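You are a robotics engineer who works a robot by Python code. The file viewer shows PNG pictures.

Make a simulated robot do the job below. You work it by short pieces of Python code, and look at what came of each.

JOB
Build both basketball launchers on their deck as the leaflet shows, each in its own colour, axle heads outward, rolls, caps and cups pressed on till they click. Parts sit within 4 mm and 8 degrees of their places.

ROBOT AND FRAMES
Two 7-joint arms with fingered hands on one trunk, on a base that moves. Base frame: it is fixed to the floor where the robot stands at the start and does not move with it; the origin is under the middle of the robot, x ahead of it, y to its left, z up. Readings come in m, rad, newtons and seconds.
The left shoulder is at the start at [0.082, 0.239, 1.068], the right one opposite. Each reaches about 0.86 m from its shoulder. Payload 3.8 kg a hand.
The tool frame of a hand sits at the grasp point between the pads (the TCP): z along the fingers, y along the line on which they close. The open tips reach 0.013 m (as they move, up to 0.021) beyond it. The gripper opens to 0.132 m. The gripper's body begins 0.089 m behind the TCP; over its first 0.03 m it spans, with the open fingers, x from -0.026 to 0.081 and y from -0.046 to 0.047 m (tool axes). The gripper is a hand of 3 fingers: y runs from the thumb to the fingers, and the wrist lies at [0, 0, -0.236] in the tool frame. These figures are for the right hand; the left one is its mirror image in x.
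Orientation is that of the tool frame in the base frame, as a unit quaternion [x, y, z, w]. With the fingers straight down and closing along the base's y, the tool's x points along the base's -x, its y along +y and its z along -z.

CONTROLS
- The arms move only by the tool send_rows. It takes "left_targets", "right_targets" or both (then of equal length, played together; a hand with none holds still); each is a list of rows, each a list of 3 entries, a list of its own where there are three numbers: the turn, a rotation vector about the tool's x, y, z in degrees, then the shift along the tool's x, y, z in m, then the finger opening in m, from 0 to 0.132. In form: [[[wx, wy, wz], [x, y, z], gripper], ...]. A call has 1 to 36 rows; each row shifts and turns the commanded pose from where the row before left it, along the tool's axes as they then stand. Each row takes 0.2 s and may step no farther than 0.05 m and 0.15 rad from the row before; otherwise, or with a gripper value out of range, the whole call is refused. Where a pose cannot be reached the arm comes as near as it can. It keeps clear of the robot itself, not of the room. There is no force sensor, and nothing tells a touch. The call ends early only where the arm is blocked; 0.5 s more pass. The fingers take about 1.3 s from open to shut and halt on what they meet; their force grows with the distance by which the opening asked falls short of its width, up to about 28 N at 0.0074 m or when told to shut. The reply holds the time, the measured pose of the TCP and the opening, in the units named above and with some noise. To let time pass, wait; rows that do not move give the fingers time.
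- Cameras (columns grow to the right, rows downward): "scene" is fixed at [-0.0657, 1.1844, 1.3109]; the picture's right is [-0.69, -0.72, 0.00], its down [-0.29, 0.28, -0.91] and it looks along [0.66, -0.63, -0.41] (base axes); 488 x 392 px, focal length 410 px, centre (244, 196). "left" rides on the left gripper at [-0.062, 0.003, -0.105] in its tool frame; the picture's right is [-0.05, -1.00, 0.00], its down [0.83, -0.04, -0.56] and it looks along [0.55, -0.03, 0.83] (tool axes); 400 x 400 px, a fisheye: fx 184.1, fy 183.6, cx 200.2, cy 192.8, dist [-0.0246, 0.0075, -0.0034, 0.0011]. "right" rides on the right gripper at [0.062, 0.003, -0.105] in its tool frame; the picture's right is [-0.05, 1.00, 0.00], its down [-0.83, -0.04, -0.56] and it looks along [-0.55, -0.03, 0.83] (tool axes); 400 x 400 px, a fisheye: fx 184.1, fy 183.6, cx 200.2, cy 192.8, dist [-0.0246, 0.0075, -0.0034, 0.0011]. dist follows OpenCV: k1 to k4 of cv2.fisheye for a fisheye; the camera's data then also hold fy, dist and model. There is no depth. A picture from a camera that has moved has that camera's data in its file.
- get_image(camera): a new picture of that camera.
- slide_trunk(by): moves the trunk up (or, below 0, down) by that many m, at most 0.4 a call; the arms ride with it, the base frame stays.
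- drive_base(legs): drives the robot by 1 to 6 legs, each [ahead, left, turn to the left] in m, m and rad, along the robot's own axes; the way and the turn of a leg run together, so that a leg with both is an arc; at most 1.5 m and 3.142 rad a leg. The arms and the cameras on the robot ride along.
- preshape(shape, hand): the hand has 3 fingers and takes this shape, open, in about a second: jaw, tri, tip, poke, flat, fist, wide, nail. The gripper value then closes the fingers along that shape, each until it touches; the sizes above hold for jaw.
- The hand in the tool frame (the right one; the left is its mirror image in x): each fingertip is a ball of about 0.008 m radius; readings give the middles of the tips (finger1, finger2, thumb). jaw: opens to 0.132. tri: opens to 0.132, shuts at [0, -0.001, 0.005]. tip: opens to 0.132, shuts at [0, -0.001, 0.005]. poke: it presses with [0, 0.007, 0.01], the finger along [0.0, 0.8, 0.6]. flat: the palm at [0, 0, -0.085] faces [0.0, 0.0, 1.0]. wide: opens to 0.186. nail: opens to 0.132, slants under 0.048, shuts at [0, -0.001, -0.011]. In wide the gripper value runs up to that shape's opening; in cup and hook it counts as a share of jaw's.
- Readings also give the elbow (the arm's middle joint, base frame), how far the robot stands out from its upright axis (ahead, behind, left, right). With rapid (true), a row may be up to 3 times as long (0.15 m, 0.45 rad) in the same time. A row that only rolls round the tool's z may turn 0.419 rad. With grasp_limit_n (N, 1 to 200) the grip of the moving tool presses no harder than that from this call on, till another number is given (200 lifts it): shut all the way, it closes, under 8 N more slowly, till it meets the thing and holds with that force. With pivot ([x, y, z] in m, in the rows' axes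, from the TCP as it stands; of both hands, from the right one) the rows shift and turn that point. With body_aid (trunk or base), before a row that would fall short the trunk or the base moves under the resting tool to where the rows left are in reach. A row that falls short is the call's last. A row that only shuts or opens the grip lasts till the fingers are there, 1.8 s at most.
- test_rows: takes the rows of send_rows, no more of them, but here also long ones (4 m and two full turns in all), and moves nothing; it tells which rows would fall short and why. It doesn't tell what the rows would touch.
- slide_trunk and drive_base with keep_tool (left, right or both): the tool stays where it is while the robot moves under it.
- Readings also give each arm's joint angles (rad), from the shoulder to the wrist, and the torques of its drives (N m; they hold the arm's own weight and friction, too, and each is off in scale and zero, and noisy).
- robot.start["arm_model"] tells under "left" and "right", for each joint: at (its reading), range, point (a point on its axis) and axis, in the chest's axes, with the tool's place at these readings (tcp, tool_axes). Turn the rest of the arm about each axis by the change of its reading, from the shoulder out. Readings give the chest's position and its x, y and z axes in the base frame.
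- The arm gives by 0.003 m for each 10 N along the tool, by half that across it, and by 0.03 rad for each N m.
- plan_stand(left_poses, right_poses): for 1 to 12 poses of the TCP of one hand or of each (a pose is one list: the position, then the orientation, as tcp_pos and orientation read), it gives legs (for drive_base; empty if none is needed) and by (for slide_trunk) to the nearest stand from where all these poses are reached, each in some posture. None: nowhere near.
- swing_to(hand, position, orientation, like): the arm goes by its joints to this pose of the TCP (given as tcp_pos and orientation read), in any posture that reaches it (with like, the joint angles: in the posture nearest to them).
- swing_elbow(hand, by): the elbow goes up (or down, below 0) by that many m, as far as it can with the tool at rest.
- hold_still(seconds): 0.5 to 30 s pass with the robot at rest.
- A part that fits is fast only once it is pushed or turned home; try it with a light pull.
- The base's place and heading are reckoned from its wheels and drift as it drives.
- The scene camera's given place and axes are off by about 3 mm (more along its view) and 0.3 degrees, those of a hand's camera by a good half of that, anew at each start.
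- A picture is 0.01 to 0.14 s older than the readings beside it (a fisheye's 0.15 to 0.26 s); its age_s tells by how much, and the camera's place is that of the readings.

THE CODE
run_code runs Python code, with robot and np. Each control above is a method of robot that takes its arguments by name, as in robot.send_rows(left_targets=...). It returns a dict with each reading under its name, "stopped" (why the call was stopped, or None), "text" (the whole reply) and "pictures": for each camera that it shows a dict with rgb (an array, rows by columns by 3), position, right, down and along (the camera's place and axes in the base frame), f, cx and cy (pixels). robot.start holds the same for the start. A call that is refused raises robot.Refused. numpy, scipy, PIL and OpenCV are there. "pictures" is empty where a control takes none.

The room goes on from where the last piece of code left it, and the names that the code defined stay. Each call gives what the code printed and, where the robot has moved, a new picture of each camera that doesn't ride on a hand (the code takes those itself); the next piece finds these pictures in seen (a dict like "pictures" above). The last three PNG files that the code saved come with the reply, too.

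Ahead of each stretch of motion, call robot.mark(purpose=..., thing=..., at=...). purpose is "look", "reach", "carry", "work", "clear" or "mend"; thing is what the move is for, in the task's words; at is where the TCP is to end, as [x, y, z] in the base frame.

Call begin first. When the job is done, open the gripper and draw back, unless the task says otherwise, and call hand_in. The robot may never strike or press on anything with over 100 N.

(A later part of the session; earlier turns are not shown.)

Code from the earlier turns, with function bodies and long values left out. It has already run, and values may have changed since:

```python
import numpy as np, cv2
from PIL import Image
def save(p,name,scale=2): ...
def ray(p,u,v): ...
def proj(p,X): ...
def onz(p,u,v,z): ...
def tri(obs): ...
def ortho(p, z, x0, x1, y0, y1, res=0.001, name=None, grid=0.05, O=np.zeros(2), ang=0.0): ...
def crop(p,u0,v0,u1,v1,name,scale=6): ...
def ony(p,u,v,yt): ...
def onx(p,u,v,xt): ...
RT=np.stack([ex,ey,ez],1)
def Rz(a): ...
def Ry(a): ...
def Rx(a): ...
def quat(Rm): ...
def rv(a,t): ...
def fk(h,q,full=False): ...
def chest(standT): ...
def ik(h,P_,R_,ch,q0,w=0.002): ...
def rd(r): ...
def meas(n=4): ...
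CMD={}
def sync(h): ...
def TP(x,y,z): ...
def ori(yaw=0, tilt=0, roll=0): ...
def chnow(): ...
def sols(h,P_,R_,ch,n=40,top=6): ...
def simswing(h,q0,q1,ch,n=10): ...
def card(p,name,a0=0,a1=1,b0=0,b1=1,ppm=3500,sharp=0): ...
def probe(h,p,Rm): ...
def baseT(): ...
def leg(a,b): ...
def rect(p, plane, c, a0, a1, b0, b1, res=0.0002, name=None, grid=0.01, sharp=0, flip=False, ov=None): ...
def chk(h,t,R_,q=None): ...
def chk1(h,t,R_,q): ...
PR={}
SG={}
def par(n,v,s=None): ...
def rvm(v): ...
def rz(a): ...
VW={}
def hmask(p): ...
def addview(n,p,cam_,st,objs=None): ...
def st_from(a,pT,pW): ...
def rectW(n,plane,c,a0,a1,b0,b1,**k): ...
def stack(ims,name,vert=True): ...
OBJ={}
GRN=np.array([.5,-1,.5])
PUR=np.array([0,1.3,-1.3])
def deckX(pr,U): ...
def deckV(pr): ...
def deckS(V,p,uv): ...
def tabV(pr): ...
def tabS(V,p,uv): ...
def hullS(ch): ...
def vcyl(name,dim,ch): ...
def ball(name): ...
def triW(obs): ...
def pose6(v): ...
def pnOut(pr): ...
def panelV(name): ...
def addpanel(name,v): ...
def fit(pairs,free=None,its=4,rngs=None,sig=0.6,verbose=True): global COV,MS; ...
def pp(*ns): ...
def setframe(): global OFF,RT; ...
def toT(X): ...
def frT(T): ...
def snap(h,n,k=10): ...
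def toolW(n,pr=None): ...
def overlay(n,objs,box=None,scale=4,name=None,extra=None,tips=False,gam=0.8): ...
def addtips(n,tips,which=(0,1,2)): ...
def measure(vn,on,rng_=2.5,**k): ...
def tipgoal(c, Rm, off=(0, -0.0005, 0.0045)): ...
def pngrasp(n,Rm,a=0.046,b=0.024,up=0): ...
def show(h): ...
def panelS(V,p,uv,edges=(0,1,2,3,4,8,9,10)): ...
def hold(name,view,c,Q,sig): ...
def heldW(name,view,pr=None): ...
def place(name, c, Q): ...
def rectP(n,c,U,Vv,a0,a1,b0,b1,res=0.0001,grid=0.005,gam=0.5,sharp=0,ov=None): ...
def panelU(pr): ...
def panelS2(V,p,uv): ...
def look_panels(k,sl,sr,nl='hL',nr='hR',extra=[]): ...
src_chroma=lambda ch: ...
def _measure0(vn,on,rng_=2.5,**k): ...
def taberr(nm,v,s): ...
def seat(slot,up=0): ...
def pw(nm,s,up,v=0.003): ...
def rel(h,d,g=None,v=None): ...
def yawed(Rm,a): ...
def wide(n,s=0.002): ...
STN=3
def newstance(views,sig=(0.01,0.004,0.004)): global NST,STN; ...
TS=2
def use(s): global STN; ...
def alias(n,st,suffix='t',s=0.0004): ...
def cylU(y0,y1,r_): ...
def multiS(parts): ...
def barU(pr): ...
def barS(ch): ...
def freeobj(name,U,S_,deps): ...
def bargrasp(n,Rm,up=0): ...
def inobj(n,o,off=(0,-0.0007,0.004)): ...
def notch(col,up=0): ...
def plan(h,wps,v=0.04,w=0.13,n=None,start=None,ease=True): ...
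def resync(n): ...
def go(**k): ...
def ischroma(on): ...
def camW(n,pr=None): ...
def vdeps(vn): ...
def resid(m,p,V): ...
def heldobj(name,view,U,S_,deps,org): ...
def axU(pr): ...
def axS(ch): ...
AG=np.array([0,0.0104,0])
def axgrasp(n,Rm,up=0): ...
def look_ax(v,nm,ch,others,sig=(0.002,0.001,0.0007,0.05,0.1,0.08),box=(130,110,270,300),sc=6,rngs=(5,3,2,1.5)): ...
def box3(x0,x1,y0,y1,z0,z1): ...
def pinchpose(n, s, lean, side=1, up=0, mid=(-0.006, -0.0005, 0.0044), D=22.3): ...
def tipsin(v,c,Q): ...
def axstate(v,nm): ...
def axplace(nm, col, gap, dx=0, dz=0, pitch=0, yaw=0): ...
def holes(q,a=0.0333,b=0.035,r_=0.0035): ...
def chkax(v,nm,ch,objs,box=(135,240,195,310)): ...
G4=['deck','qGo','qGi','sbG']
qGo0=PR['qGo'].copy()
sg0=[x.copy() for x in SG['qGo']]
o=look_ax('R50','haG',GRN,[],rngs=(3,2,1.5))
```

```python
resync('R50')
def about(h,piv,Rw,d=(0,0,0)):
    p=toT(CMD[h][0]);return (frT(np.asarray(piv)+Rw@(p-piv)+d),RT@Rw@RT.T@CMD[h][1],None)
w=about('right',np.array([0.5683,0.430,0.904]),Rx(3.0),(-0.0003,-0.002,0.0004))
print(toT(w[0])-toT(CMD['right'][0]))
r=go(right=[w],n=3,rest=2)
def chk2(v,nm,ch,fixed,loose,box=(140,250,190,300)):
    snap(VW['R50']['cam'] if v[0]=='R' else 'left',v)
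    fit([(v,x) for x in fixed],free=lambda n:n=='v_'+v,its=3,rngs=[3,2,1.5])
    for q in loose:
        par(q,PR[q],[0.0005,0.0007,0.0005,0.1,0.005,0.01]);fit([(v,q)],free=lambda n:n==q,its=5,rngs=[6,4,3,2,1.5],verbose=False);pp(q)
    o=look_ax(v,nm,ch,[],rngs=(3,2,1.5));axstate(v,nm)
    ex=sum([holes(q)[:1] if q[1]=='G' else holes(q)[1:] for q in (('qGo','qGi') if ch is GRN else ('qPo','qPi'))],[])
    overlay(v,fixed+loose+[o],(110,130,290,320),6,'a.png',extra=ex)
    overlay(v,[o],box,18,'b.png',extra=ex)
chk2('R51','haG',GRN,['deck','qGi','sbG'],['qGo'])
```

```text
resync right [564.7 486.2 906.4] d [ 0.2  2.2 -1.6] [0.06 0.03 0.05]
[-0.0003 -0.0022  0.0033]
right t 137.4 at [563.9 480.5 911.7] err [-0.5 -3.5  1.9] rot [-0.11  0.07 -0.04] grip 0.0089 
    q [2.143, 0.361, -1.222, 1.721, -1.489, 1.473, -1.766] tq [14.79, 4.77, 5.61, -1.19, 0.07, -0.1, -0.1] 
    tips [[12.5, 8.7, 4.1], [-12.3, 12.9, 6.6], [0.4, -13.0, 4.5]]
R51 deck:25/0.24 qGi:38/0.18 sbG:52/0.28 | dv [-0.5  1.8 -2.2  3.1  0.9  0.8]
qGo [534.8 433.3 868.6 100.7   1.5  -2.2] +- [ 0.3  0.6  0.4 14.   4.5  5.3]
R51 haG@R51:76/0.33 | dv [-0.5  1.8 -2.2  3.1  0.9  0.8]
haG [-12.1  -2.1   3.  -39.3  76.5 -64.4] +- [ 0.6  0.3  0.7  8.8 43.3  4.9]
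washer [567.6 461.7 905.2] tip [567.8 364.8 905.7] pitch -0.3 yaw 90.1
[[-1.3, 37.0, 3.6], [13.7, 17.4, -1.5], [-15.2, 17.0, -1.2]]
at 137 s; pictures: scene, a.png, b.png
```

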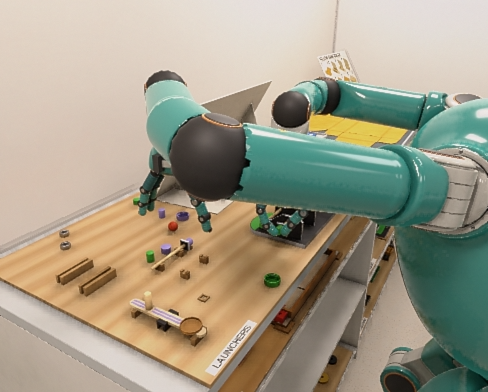

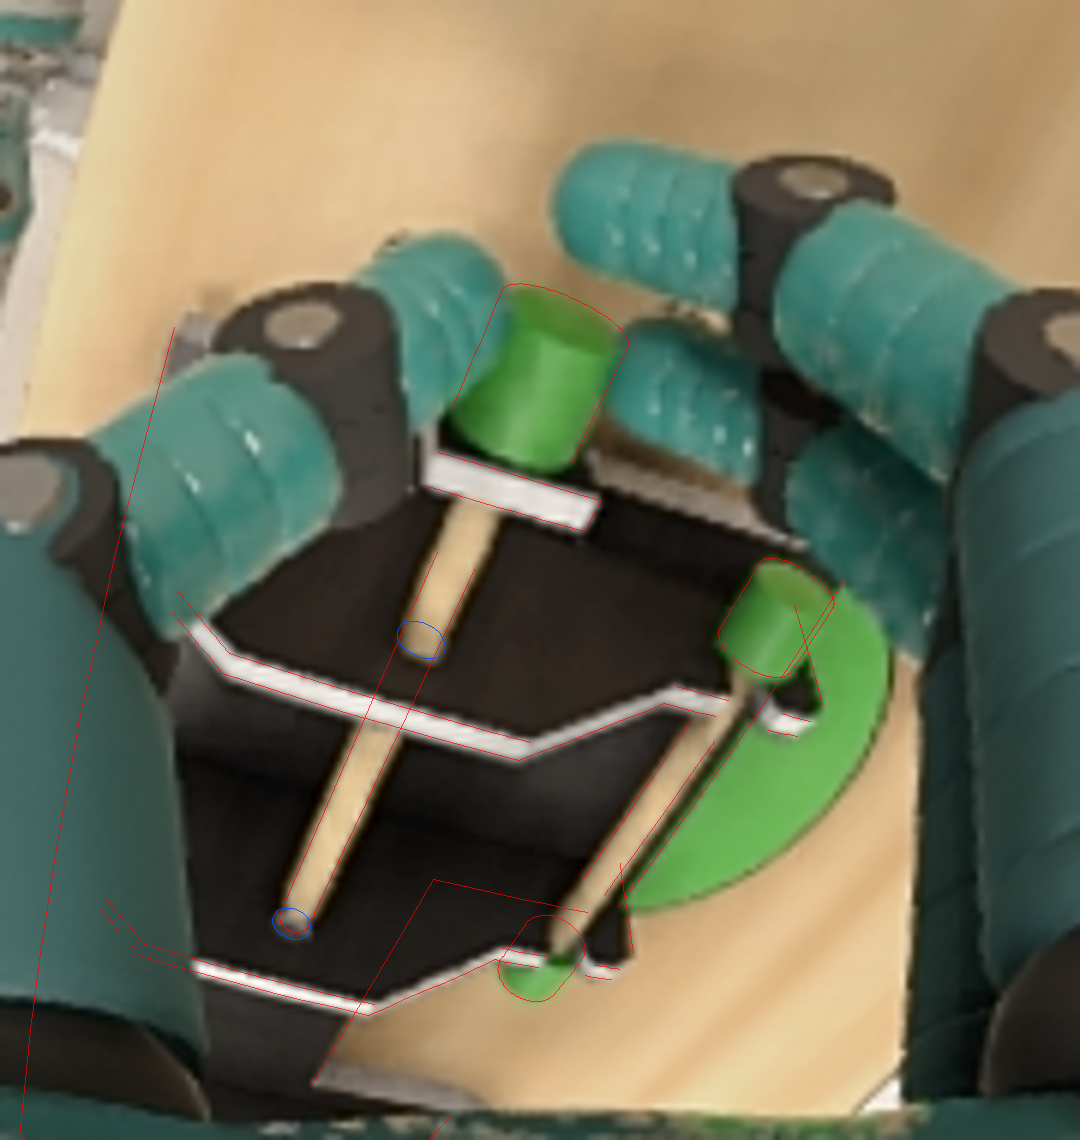

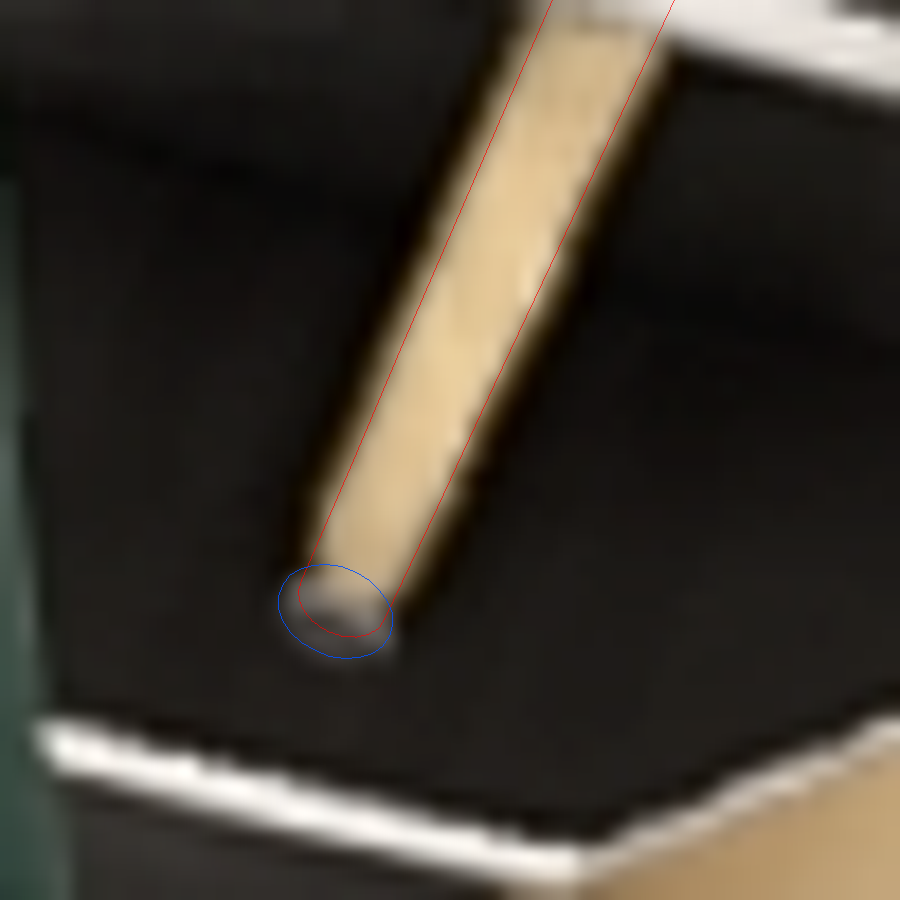

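```python
resync('R51')
r=go(right=[rel('right',(0,-0.010,-0.0002))],n=3,rest=2)
snap('right','R52')
fit([('R52',x) for x in ['deck','sbG']],free=lambda n:n=='v_R52',its=3,rngs=[3,2,1.5])
def loose(v,qs):
    for q in qs:
        par(q,PR[q],[0.0005,0.0007,0.0005,0.1,0.005,0.01]);fit([(v,q)],free=lambda n:n==q,its=5,rngs=[6,4,3,2,1.5],verbose=False);pp(q)
loose('R52',['qGo','qGi'])
o=heldobj('haG','R52',axU,axS(GRN),['ax','cb'],AG);axstate('R52','haG')
overlay('R52',G4+[o],(110,130,290,320),6,'a.png')
overlay('R52',[],(140,250,190,300),18,'b.png',extra=holes('qGi')[:1])
```

```text
resync right [564.2 483.3 910.2] d [-0.2 -0.7  0.4] [0.02 0.01 0.  ]
right t 138.5 at [564.2 471.3 912.2] err [-0.1 -2.   2.2] rot [-0.11 -0.1  -0.1 ] grip 0.0089 
    q [2.133, 0.389, -1.22, 1.754, -1.487, 1.475, -1.759] tq [15.3, 3.89, 5.65, -0.38, 0.05, -0.24, -0.15] 
    tips [[12.5, 8.7, 4.1], [-12.3, 12.9, 6.6], [0.4, -13.0, 4.5]]
R52 deck:30/0.07 sbG:44/0.72 | dv [-0.2  0.8 -1.1  1.1  0.7  0.6]
qGo [534.7 432.9 868.8  42.9   0.7  -5.3] +- [ 0.3  0.6  0.4 13.1  4.6  5.5]
qGi [535.1 357.5 868.7  82.6  -1.2  -0.7] +- [ 0.4  0.6  0.4 20.2  4.5  7. ]
washer [567.5 450.7 905.9] tip [567.6 353.8 906.5] pitch -0.4 yaw 90.0
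[[-1.3, 37.0, 3.6], [13.7, 17.4, -1.5], [-15.2, 17.0, -1.2]]
at 139 s; pictures: scene, a.png, b.png
```

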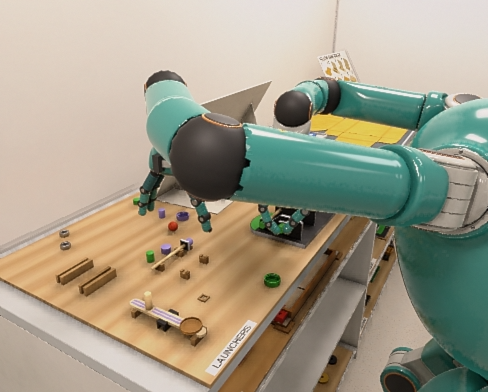

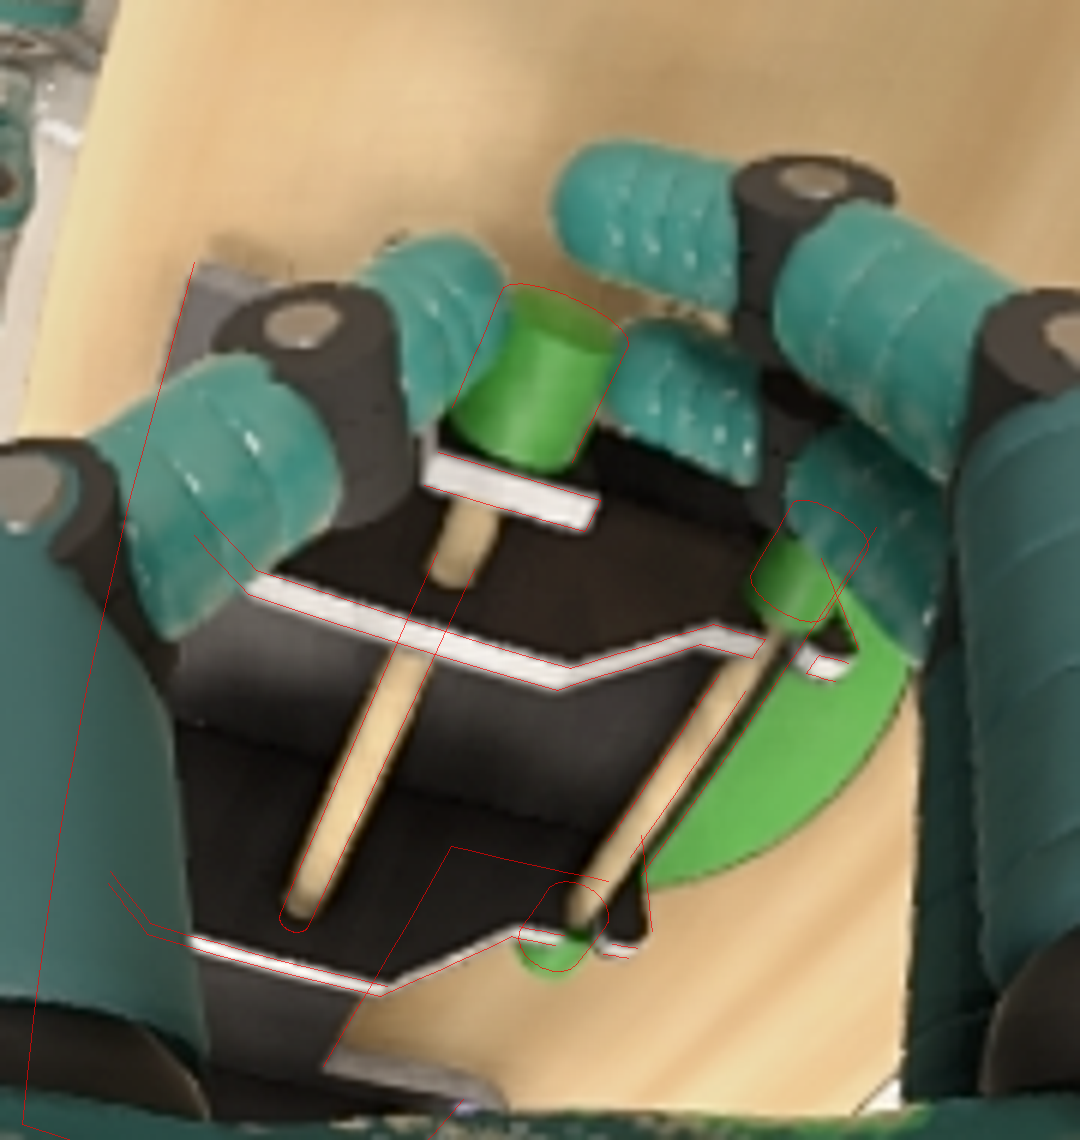

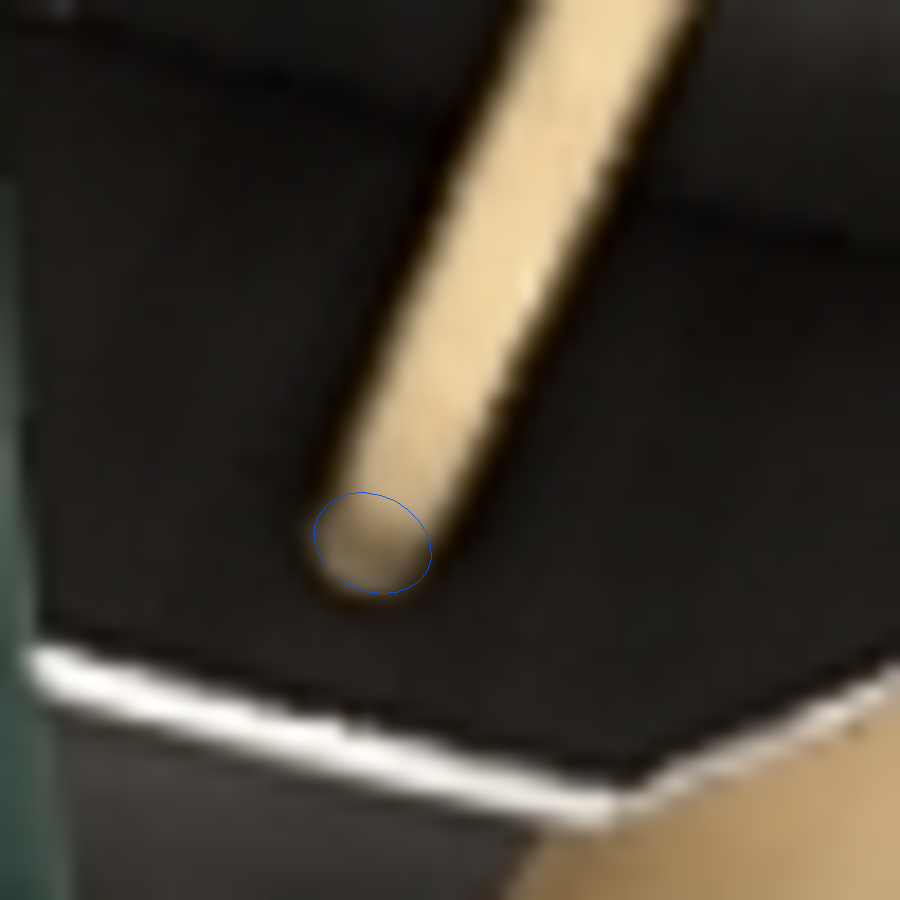

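```python
r=go(right=[rel('right',(0.0002,-0.0005,-0.0015)),rel('right',(0.0002,-0.006,-0.0015))],n=4,rest=2)
snap('right','R53')
fit([('R53',x) for x in ['deck']],free=lambda n:n=='v_R53',its=3,rngs=[3,2,1.5])
loose('R53',['qGo','qGi'])
o=heldobj('haG','R53',axU,axS(GRN),['ax','cb'],AG);axstate('R53','haG')
overlay('R53',G4+[o],(110,130,290,320),6,'a.png')
overlay('R53',[],(140,250,190,300),18,'b.png',extra=holes('qGi')[:1])
```

```text
right t 139.8 at [565.4 464.7 910.3] err [ 1.  -2.6  1.8] rot [-0.11 -0.1  -0.1 ] grip 0.0089 
    q [2.124, 0.407, -1.22, 1.777, -1.489, 1.475, -1.759] tq [14.71, 3.66, 5.93, -0.58, 0.08, -0.2, -0.12] 
    tips [[12.5, 8.7, 4.1], [-12.3, 12.9, 6.6], [0.4, -13.0, 4.5]]
R53 deck:31/0.09 | dv [-0.4 -0.2 -0.5  0.   0.8 -0.4]
qGo [535.  432.3 869.1 108.9   0.   -8.4] +- [ 0.3  0.6  0.4 13.5  4.6  5.4]
qGi [535.  357.2 868.8 149.9   0.2   1.1] +- [ 0.4  0.6  0.4 22.5  4.4  6.9]
washer [568.3 443.6 904.3] tip [568.3 346.7 905. ] pitch -0.4 yaw 90.0
[[-1.3, 37.0, 3.6], [13.7, 17.4, -1.5], [-15.2, 17.0, -1.2]]
at 144 s; pictures: scene, a.png, b.png
```

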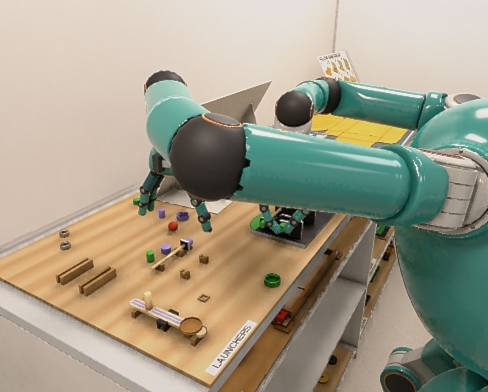

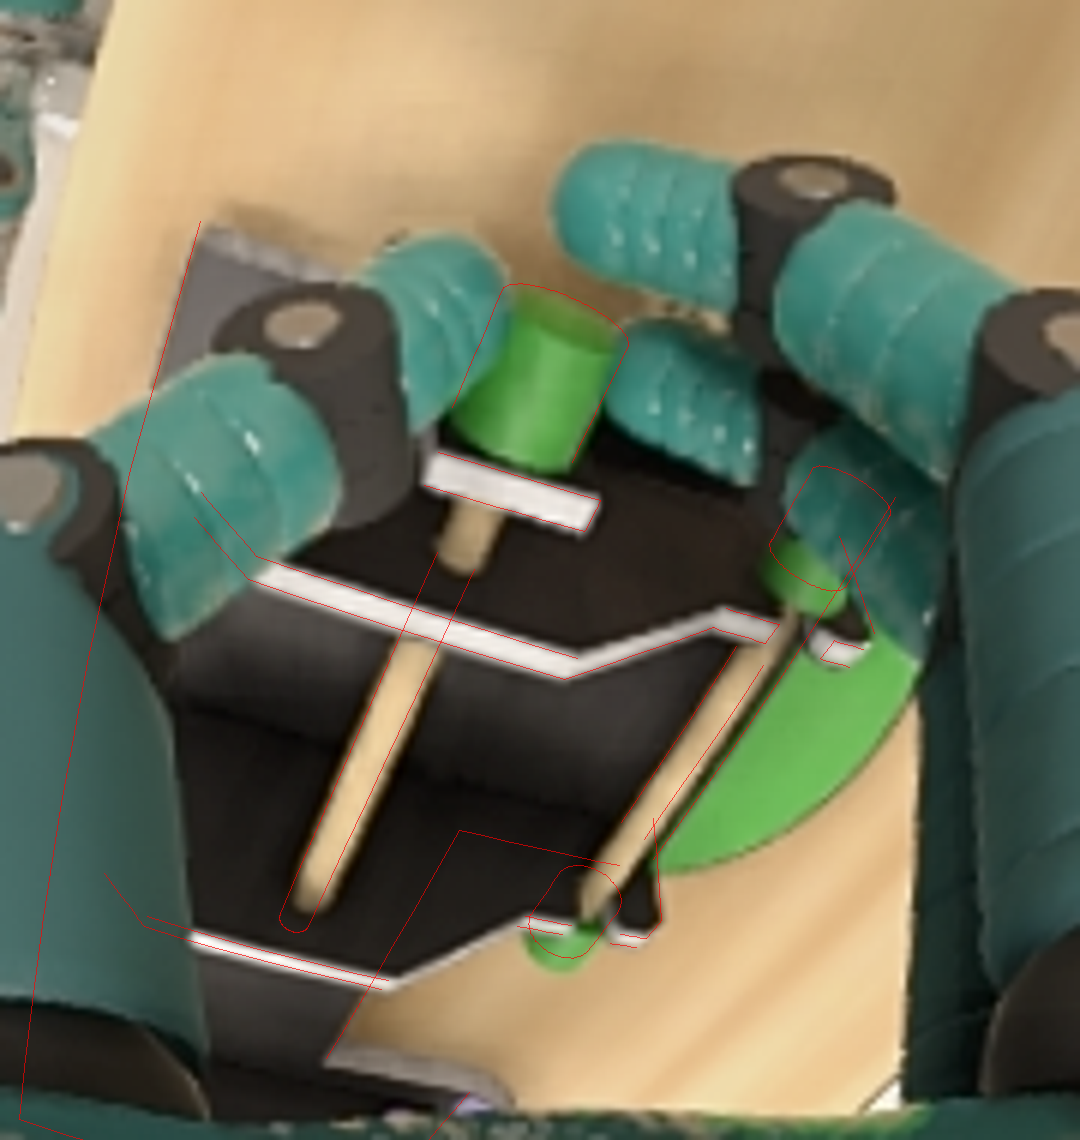

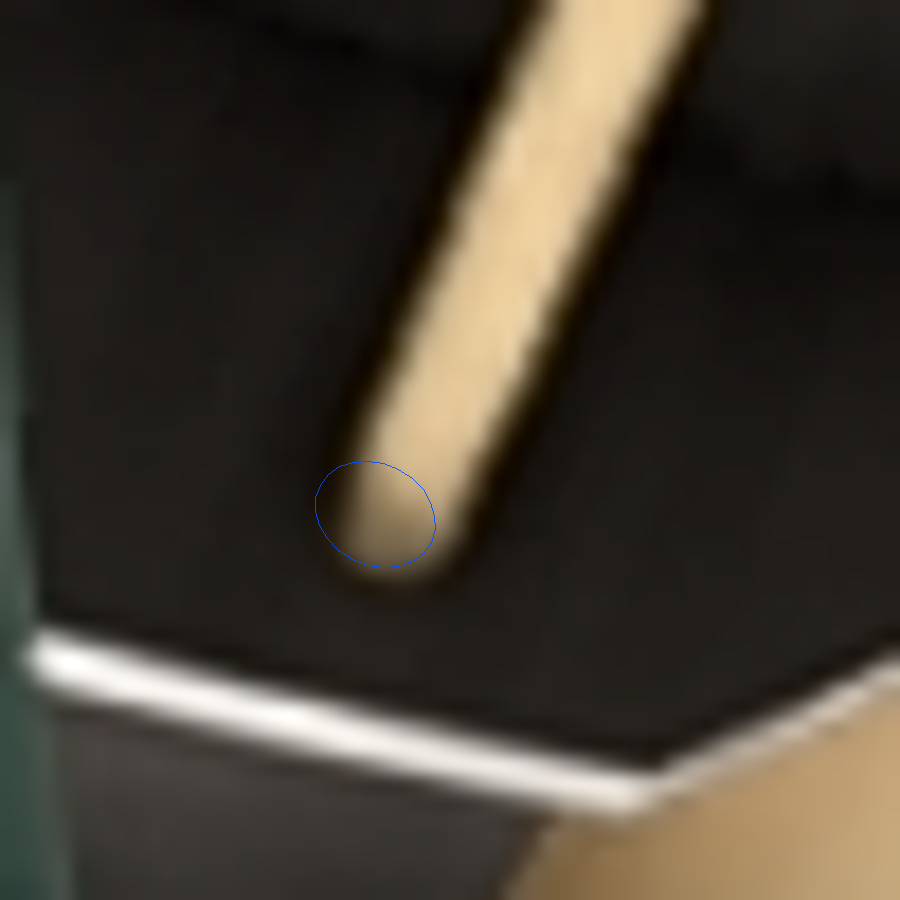

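```python
th=np.linspace(-np.pi/2,np.pi/2,30)
def disc(yc): return np.c_[0.52+0.1+0.0529*np.cos(th),yc+0.0529*np.sin(th),np.full(30,0.8688)]
V=OBJ['deck'][1](PR);print(np.round(V,4))
ims=[np.array(overlay(v,['deck','qGi'],(110,140,290,320),4,extra=[disc(0.29+0.1575-0.0529)],gam=0.55)) for v in('R51','R53')]
Image.fromarray(np.hstack(ims)).save('a.png')
s=snap('scene','S53');Image.fromarray(s['rgb'][195:265,240:340]).resize((1200,840),Image.BICUBIC).save('b.png')
```

```text
[[0.52   0.1325 0.8688]
 [0.52   0.4475 0.8688]
 [0.6362 0.4475 0.8688]
 [0.6362 0.3429 0.8688]
 [0.6001 0.3429 0.8688]
 [0.6001 0.2371 0.8688]
 [0.6362 0.2371 0.8688]
 [0.6362 0.1325 0.8688]
 [0.6422 0.4435 0.8688]
 [0.6422 0.3469 0.8688]
 [0.6422 0.2331 0.8688]
 [0.6422 0.1365 0.8688]
 [0.57   0.29   0.8688]
 [0.61   0.3952 0.8688]
 [0.61   0.1848 0.8688]
 [0.66   0.3952 0.8688]
 [0.66   0.1848 0.8688]]
at 151 s; pictures: a.png, b.png
```

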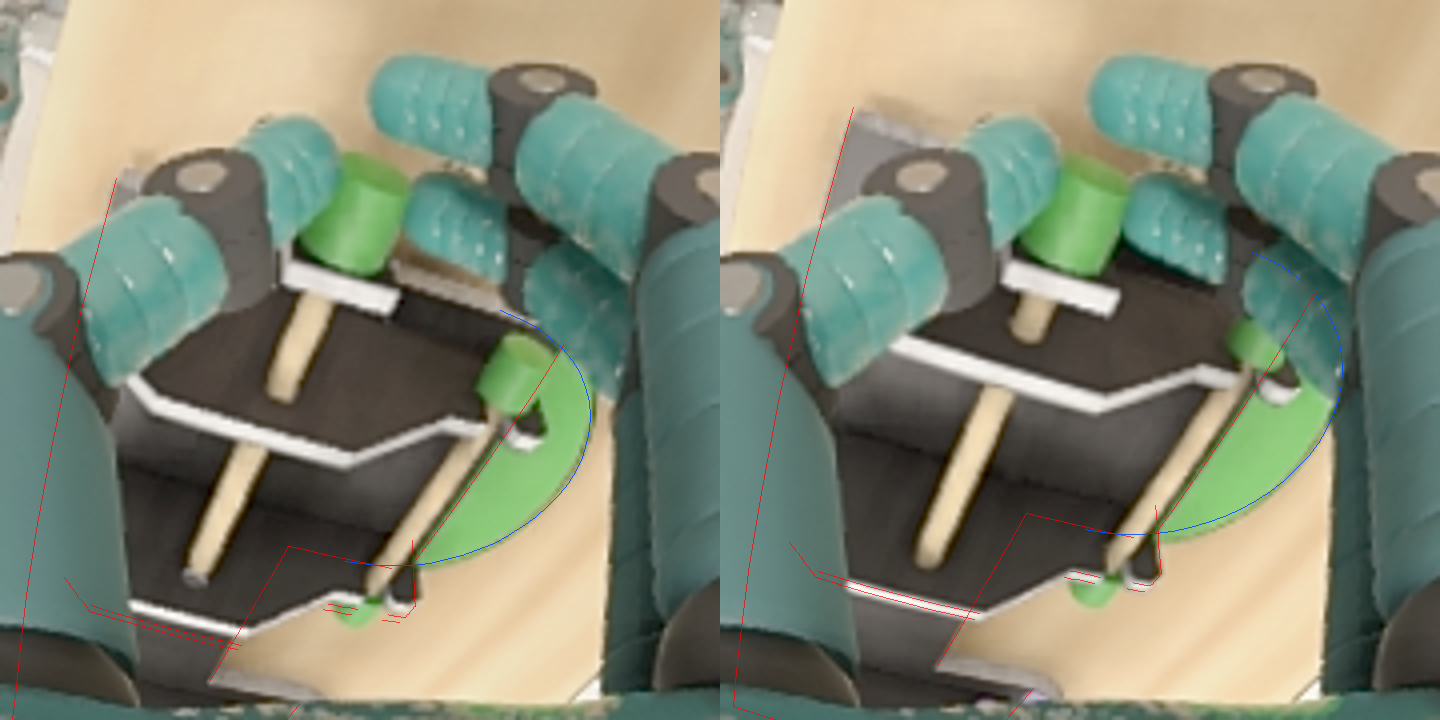

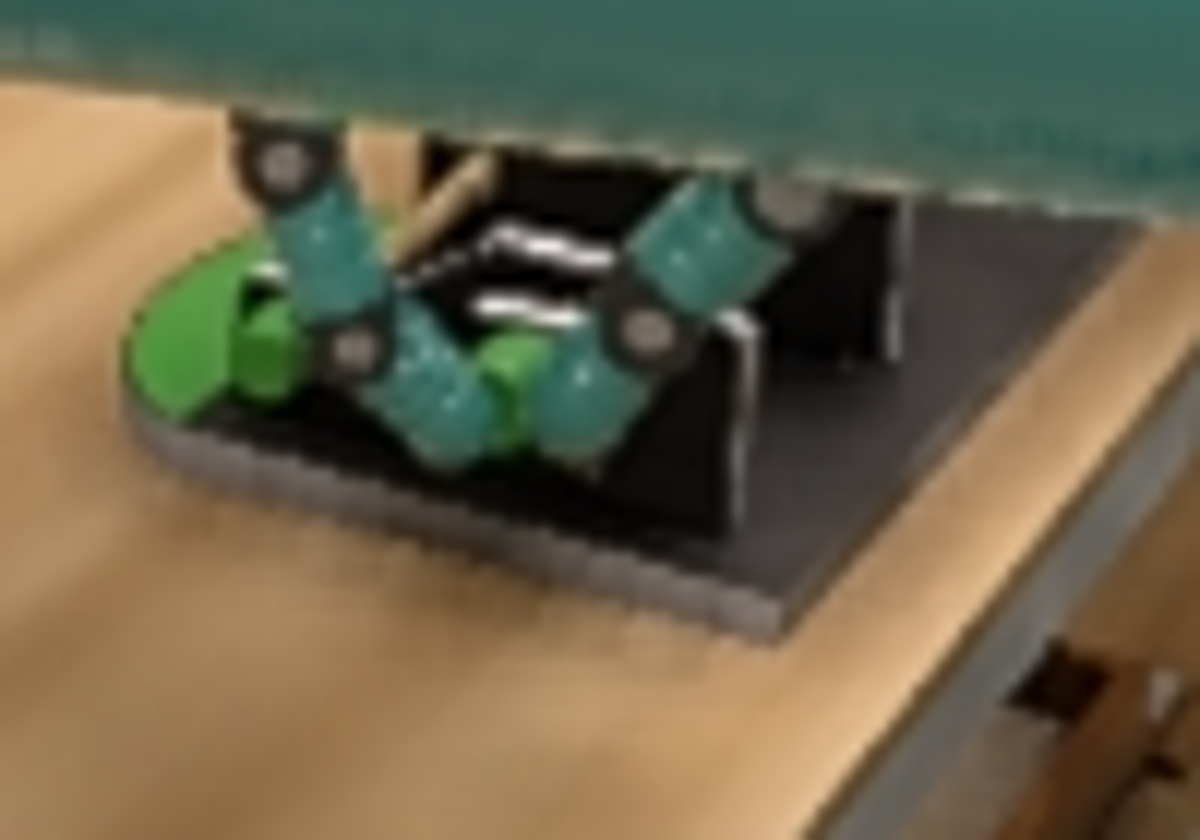

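```python
robot.mark(purpose='work',thing='green axle: push the head home',at=TP(0.559,0.474,0.908).tolist())
r=go(right=[rel('right',(0,0.002,0))],n=1,rest=0,grip={'right':0.018},quiet=True)
Rp=RT@Rz(-12)@RT.T@CMD['right'][1]
r=go(right=[rel('right',(0,0.018,0),0.018),(CMD['right'][0]+RT@[-0.004,0.025,0],Rp,0.004)],v=0.012,rest=0,grip={'right':0.0},quiet=True)
r=go(grip={'right':0.0},rest=1)
snap('right','R54')
print(toolW('R54')[0])
overlay('R54',G4,(110,130,290,320),6,'a.png',tips=True,extra=[disc(0.29+0.1575-0.0529)])
```

```text
right t 155.6 at [560.5 491.4 910. ] err [ 0.  -2.9  1.5] rot [-0.23 -0.38  0.14] grip 0.0003 
    q [2.183, 0.332, -1.253, 1.714, -1.506, 1.452, -1.527] tq [14.69, 4.52, 5.55, -0.6, -0.03, -0.2, -0.16] 
    tips [[12.5, 5.0, 4.6], [-12.5, 4.9, 5.6], [0.0, -4.2, 2.8]]
[0.5614 0.492  0.9097]
at 156 s; pictures: scene, a.png
```

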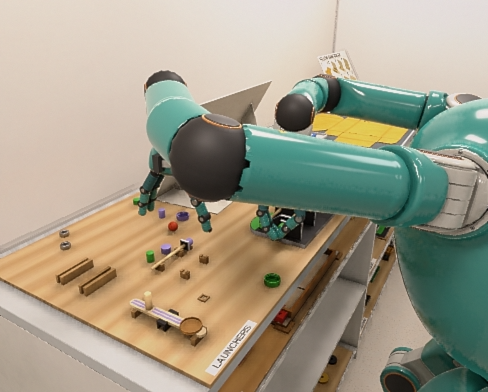

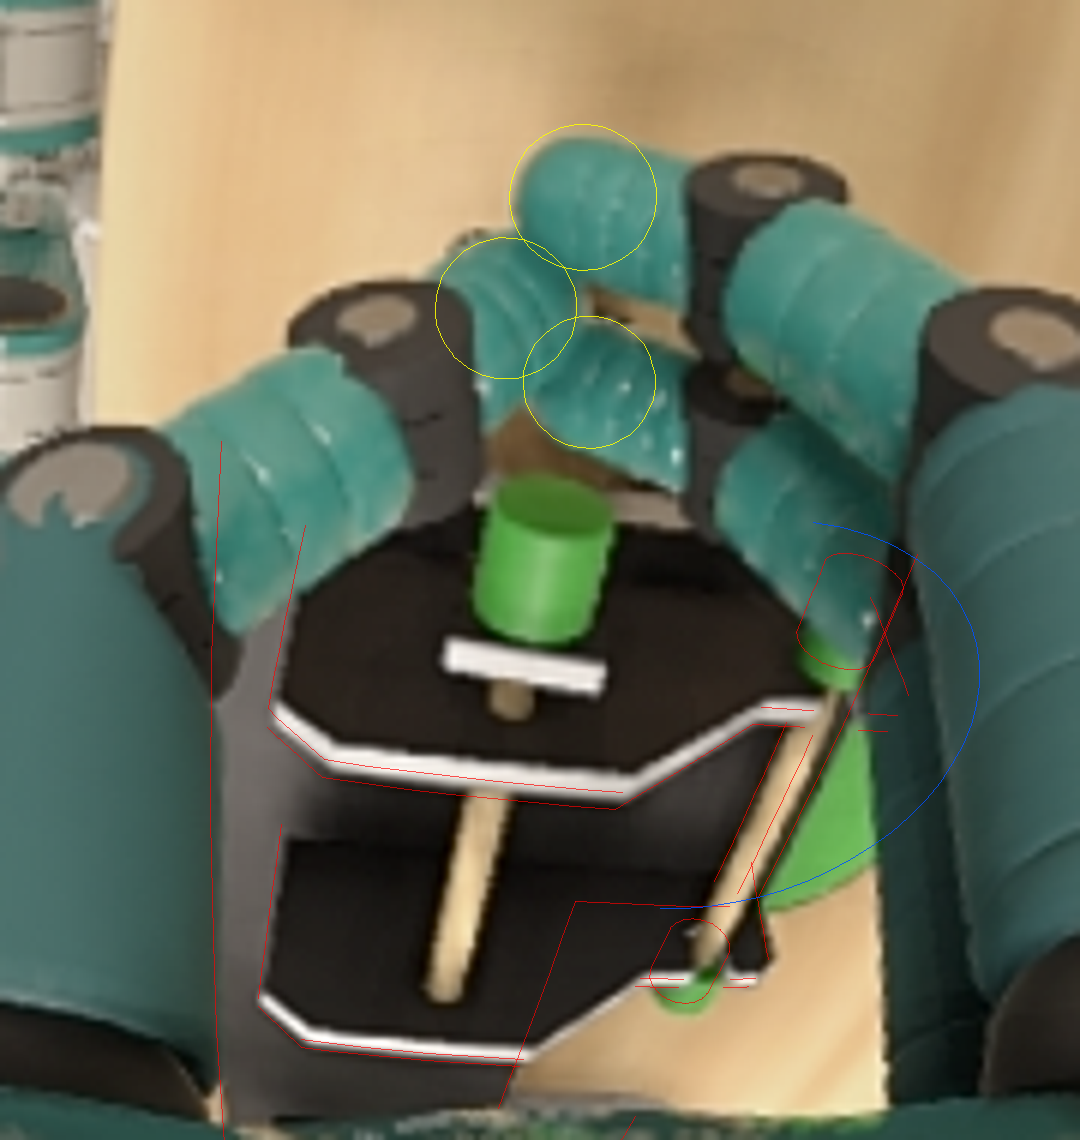

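```python
par('dsc',[0.1,0.052],0.003)
TH2=np.radians(np.linspace(-62,62,13))
def dscV(pr):
    u,r_=pr['dsc'];m=(pr['dk'][0]+pr['dk'][1])/2;z=pr['zd'][0]
    return deckX(pr,np.vstack([np.c_[u+r_*np.cos(TH2),s*m+r_*np.sin(TH2),np.full(13,z)] for s in(1,-1)]+[[[u+.03,m,z],[u+.03,-m,z]]]))
def dscS(V,p,uv): return [(i,i+1,26,GRN) for i in range(12)]+[(13+i,14+i,27,PUR) for i in range(12)]
dscS.chroma=True
OBJ['dsc']=(['deck','dk','zd','dsc'],dscV,dscS)
fit([(v,'dsc') for v in('R47','R48','R49','R50','R51','R35','R34')],free=lambda n:n=='dsc',its=3,rngs=[3,2,1.5]);pp('dsc')
newstance(['R54'],sig=(0.01,0.004,0.005));DS=STN
fit([('R54','deck'),('R54','dsc')],free=lambda n:n in('st%d'%DS,),its=4,rngs=[4,3,2,1.5]);setframe();print(PR['st4'],PR['st%d'%DS])
fit([('R54','deck'),('R54','dsc')],free=lambda n:n in('v_R54',),its=2,rngs=[2,1.5])
loose('R54',['qGo','qGi'])
par('sxG',[0.5681,0.445,0.903,0,0,0],[0.001,0.005,0.0007,0.005,0.1,0.005]);freeobj('sxG',axU,axS(GRN),['ax','cb'])
fit([('R54','sxG')],free=lambda n:n=='sxG',its=5,rngs=[5,4,3,2,1.5]);pp('sxG')
overlay('R54',['deck','dsc','qGo','qGi','sxG'],(110,130,290,320),6,'a.png',tips=True)
print(toolW('R54')[0],tipsin('R54',*pose6(PR['sxG'])))
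```

```text
R47 dsc:11/0.30 | dv [-1.   0.4 -1.4  1.5  1.6 -0.7]
R48 dsc:19/0.21 | dv [-1.1 -0.7 -0.1 -0.5  1.  -1.5]
R49 dsc:19/0.33 | dv [-1.2 -0.3 -1.   0.6  1.4 -1.3]
R50 dsc:22/0.25 | dv [-1.2  0.5 -1.4  1.3  1.5 -0.3]
R51 dsc:21/0.32 | dv [-0.5  1.8 -2.2  3.1  0.9  0.8]
R35 dsc:43/0.41 | dv [-0.8 -0.7 -0.1 -0.  -0.8 -1.4]
R34 dsc:42/0.48 | dv [-0.6 -0.7 -1.5  1.9 -0.3 -0.9]
dsc [91.6 60.5] +- [0.6 0.5]
R54 deck:16/0.08 dsc:8/0.12 | dv [0. 0. 0. 0. 0. 0.]
[ 0.2798  0.0006 -0.012 ] [ 0.2746  0.0011 -0.009 ]
R54 deck:16/0.09 dsc:8/0.13 | dv [-0.  -0.   0.  -0.1 -0.  -0.1]
qGo [534.2 433.  868.6 -40.1   2.4   9.5] +- [ 0.3  0.6  0.4 13.9  4.5  6.4]
qGi [535.2 357.7 868.7 -33.1   2.1  13.8] +- [ 0.3  0.6  0.4 18.6  4.4  6.9]
R54 sxG:75/0.36 | dv [-0.  -0.   0.  -0.1 -0.  -0.1]
sxG [567.1 449.4 903.1  -1.3 -77.8   4.5] +- [ 0.2  0.5  0.6  4.9 40.4  2.9]
[0.5593 0.4979 0.9098] [[ -5.3  62.5   4.9]
 [  0.4  38.7  -0.4]
 [-11.2  48.    4.6]]
at 156 s; pictures: a.png
```

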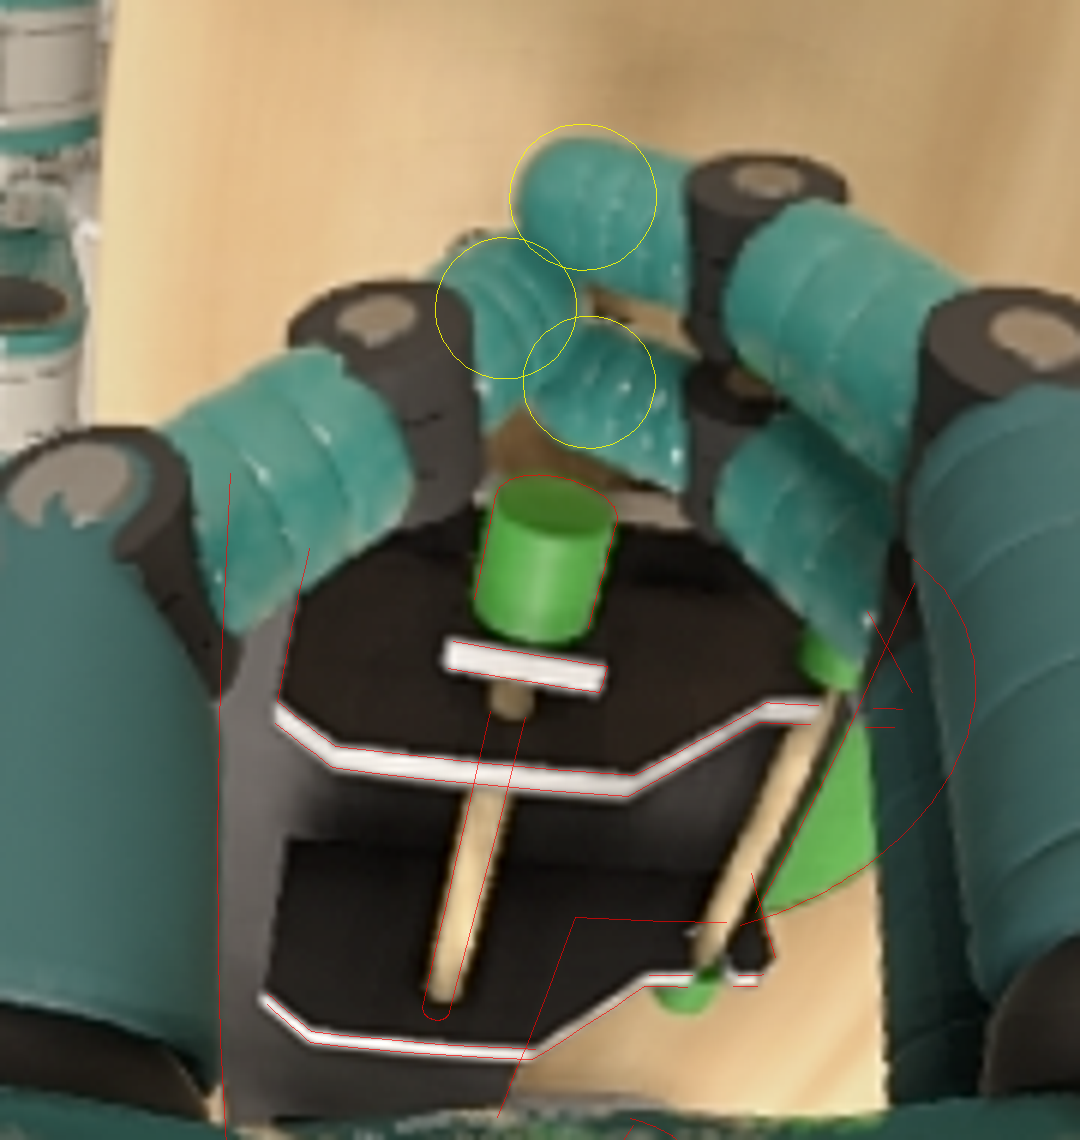

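```python
r=go(right=[rel('right',(0.0,-0.022,0.0))],v=0.005,rest=2)
snap('right','R55')
fit([('R55','deck'),('R55','dsc')],free=lambda n:n in('v_R55',),its=3,rngs=[3,2,1.5])
loose('R55',['qGo','qGi'])
par('sxG',PR['sxG']-[0,0.012,0,0,0,0],[0.001,0.005,0.0007,0.005,0.1,0.005])
fit([('R55','sxG')],free=lambda n:n=='sxG',its=5,rngs=[5,4,3,2,1.5]);pp('sxG')
overlay('R55',['deck','dsc','qGo','qGi','sxG'],(110,130,290,320),6,'a.png',tips=True)
print(toolW('R55')[0],tipsin('R55',*pose6(PR['sxG'])))
```

```text
right t 157.3 at [559.  476.7 909. ] err [ 0.7 -1.4  0.5] rot [-0.23 -0.21  0.05] grip 0.0003 
    q [2.166, 0.393, -1.248, 1.792, -1.504, 1.454, -1.511] tq [14.76, 4.03, 5.88, -0.37, -0.03, -0.25, -0.14] 
    tips [[12.5, 5.0, 4.6], [-12.5, 4.9, 5.6], [0.0, -4.2, 2.8]]
R55 deck:15/0.11 dsc:5/0.12 | dv [ 0.2 -0.3  0.4 -0.6 -0.5 -0.1]
qGo [534.3 433.  868.6  39.5   2.6   7.3] +- [ 0.3  0.6  0.4 15.1  4.7  7. ]
qGi [534.9 358.  868.8 -18.6   1.2  18.5] +- [ 0.2  0.6  0.4 17.4  4.2  6.2]
R55 sxG:71/0.45 | dv [ 0.2 -0.3  0.4 -0.6 -0.5 -0.1]
sxG [ 567.2  438.1  903.6   -5.  -213.5    4.5] +- [ 0.2  0.5  0.6  4.1 40.1  3.4]
[0.5589 0.4763 0.9101] [[ -5.2  52.2   5.6]
 [ -0.2  28.4  -0.5]
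 [-11.1  37.7   6.1]]
at 158 s; pictures: scene, a.png
```

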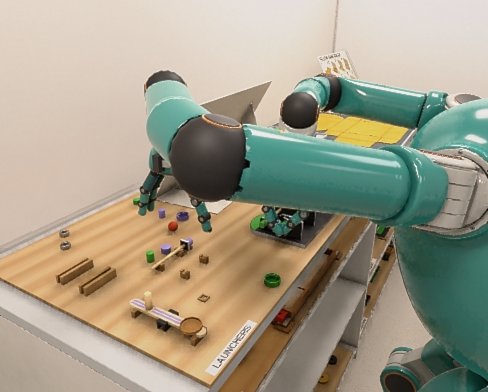

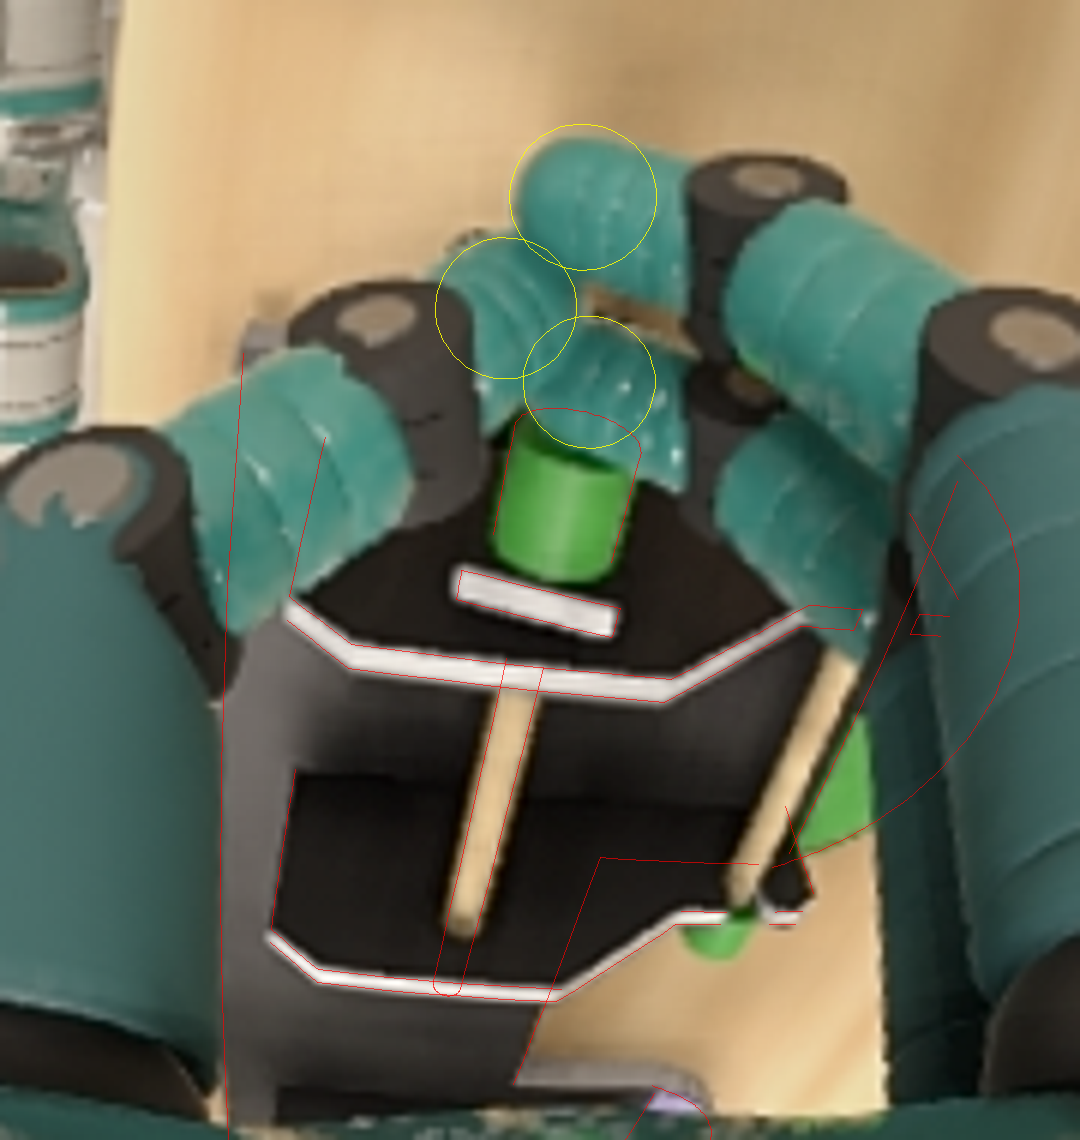

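```python
resync('R55')
WR=[rel('right',(0,0.008,0.012)),(TP(0.56,0.46,0.965),None,None),(TP(0.56,-0.17,0.985),ori(270),None)]
use(TS)
rd(robot.preshape(shape='jaw',hand='left'));CMD['left'][2]=0.132
snap('left','L55');fit([('L55',x) for x in('axP','capP','rollG','ball1','cupP','rollP','tab')],free=lambda n:n=='v_L55',its=3,rngs=[3,2,1.5]);resync('L55')
pg,Rg=pinchpose('axP',0.016,12,side=-1,up=0.016);print(toT(pg))
WL=[(pg,Rg,0.022)]
if go(left=WL,right=WR,test=True):
    robot.mark(purpose='reach',thing='purple axle',at=pinchpose('axP',0.016,12,side=-1)[0].tolist())
    r=go(left=WL,right=WR,rest=2)
    snap('left','L56');fit([('L56',x) for x in('axP','capP','rollG','ball1','cupP','rollP','tab')],free=lambda n:n=='v_L56',its=3,rngs=[3,2,1.5])
    overlay('L56',['axP','capP','rollG','ball1'],(110,100,300,300),5,'a.png',tips=True);print(toolW('L56')[0],tipsin('L56',*pose6(PR['axP'])))
```

```text
resync right [558.9 476.3 910.1] d [ 0.6 -1.9  1.6] [-0.28 -0.28  0.08]
L55 axP:100/0.25 capP:22/0.64 rollG:26/0.33 ball1:41/0.17 cupP:15/0.35 rollP:17/0.31 tab:42/0.17 | dv [-0.6  0.1  0.6  0.7  0.9 -0.4]
resync left [731.  601.3 951.5] d [-1.   1.3  1.5] [ 0.15 -0.12 -0.3 ]
[0.7301 0.5589 0.8952]
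23 rows: ['every row is in reach']
left t 163.5 at [731.8 559.9 894.3] err [ 1.7  1.  -0.9] rot [-0.43 -0.07  0.11] grip 0.0224 
    q [1.894, 1.433, -1.328, 1.789, -1.253, 1.36, -2.745] tq [12.92, 3.56, 6.47, -1.15, 0.19, -0.22, 0.0] 
    tips [[-11.9, 18.7, 5.1], [12.1, 18.8, 5.2], [-0.2, -19.9, 3.2]]
right t 163.5 at [ 551.  -177.6  984.6] err [-1.5 -0.2 -0.4] rot [ 0.35  0.11 -0.37] grip 0.0003 
    q [1.676, 2.231, -1.115, 1.962, -1.14, 1.592, -2.92] tq [3.49, 4.9, 5.19, -2.01, 0.09, -0.08, -0.11] 
    tips [[12.5, 5.0, 4.6], [-12.5, 4.9, 5.6], [0.0, -4.2, 2.8]]
L56 axP:107/0.26 capP:26/0.72 rollG:30/0.31 ball1:39/0.25 cupP:24/0.27 rollP:30/0.26 tab:20/0.33 | dv [-1.   0.3  0.6  0.6 -0.1  0.7]
[0.7313 0.5596 0.8947] [[-12.1  38.4  20.3]
 [-21.2  16.9  15.2]
 [ 19.3  13.3  16.1]]
at 164 s; pictures: scene, a.png
```

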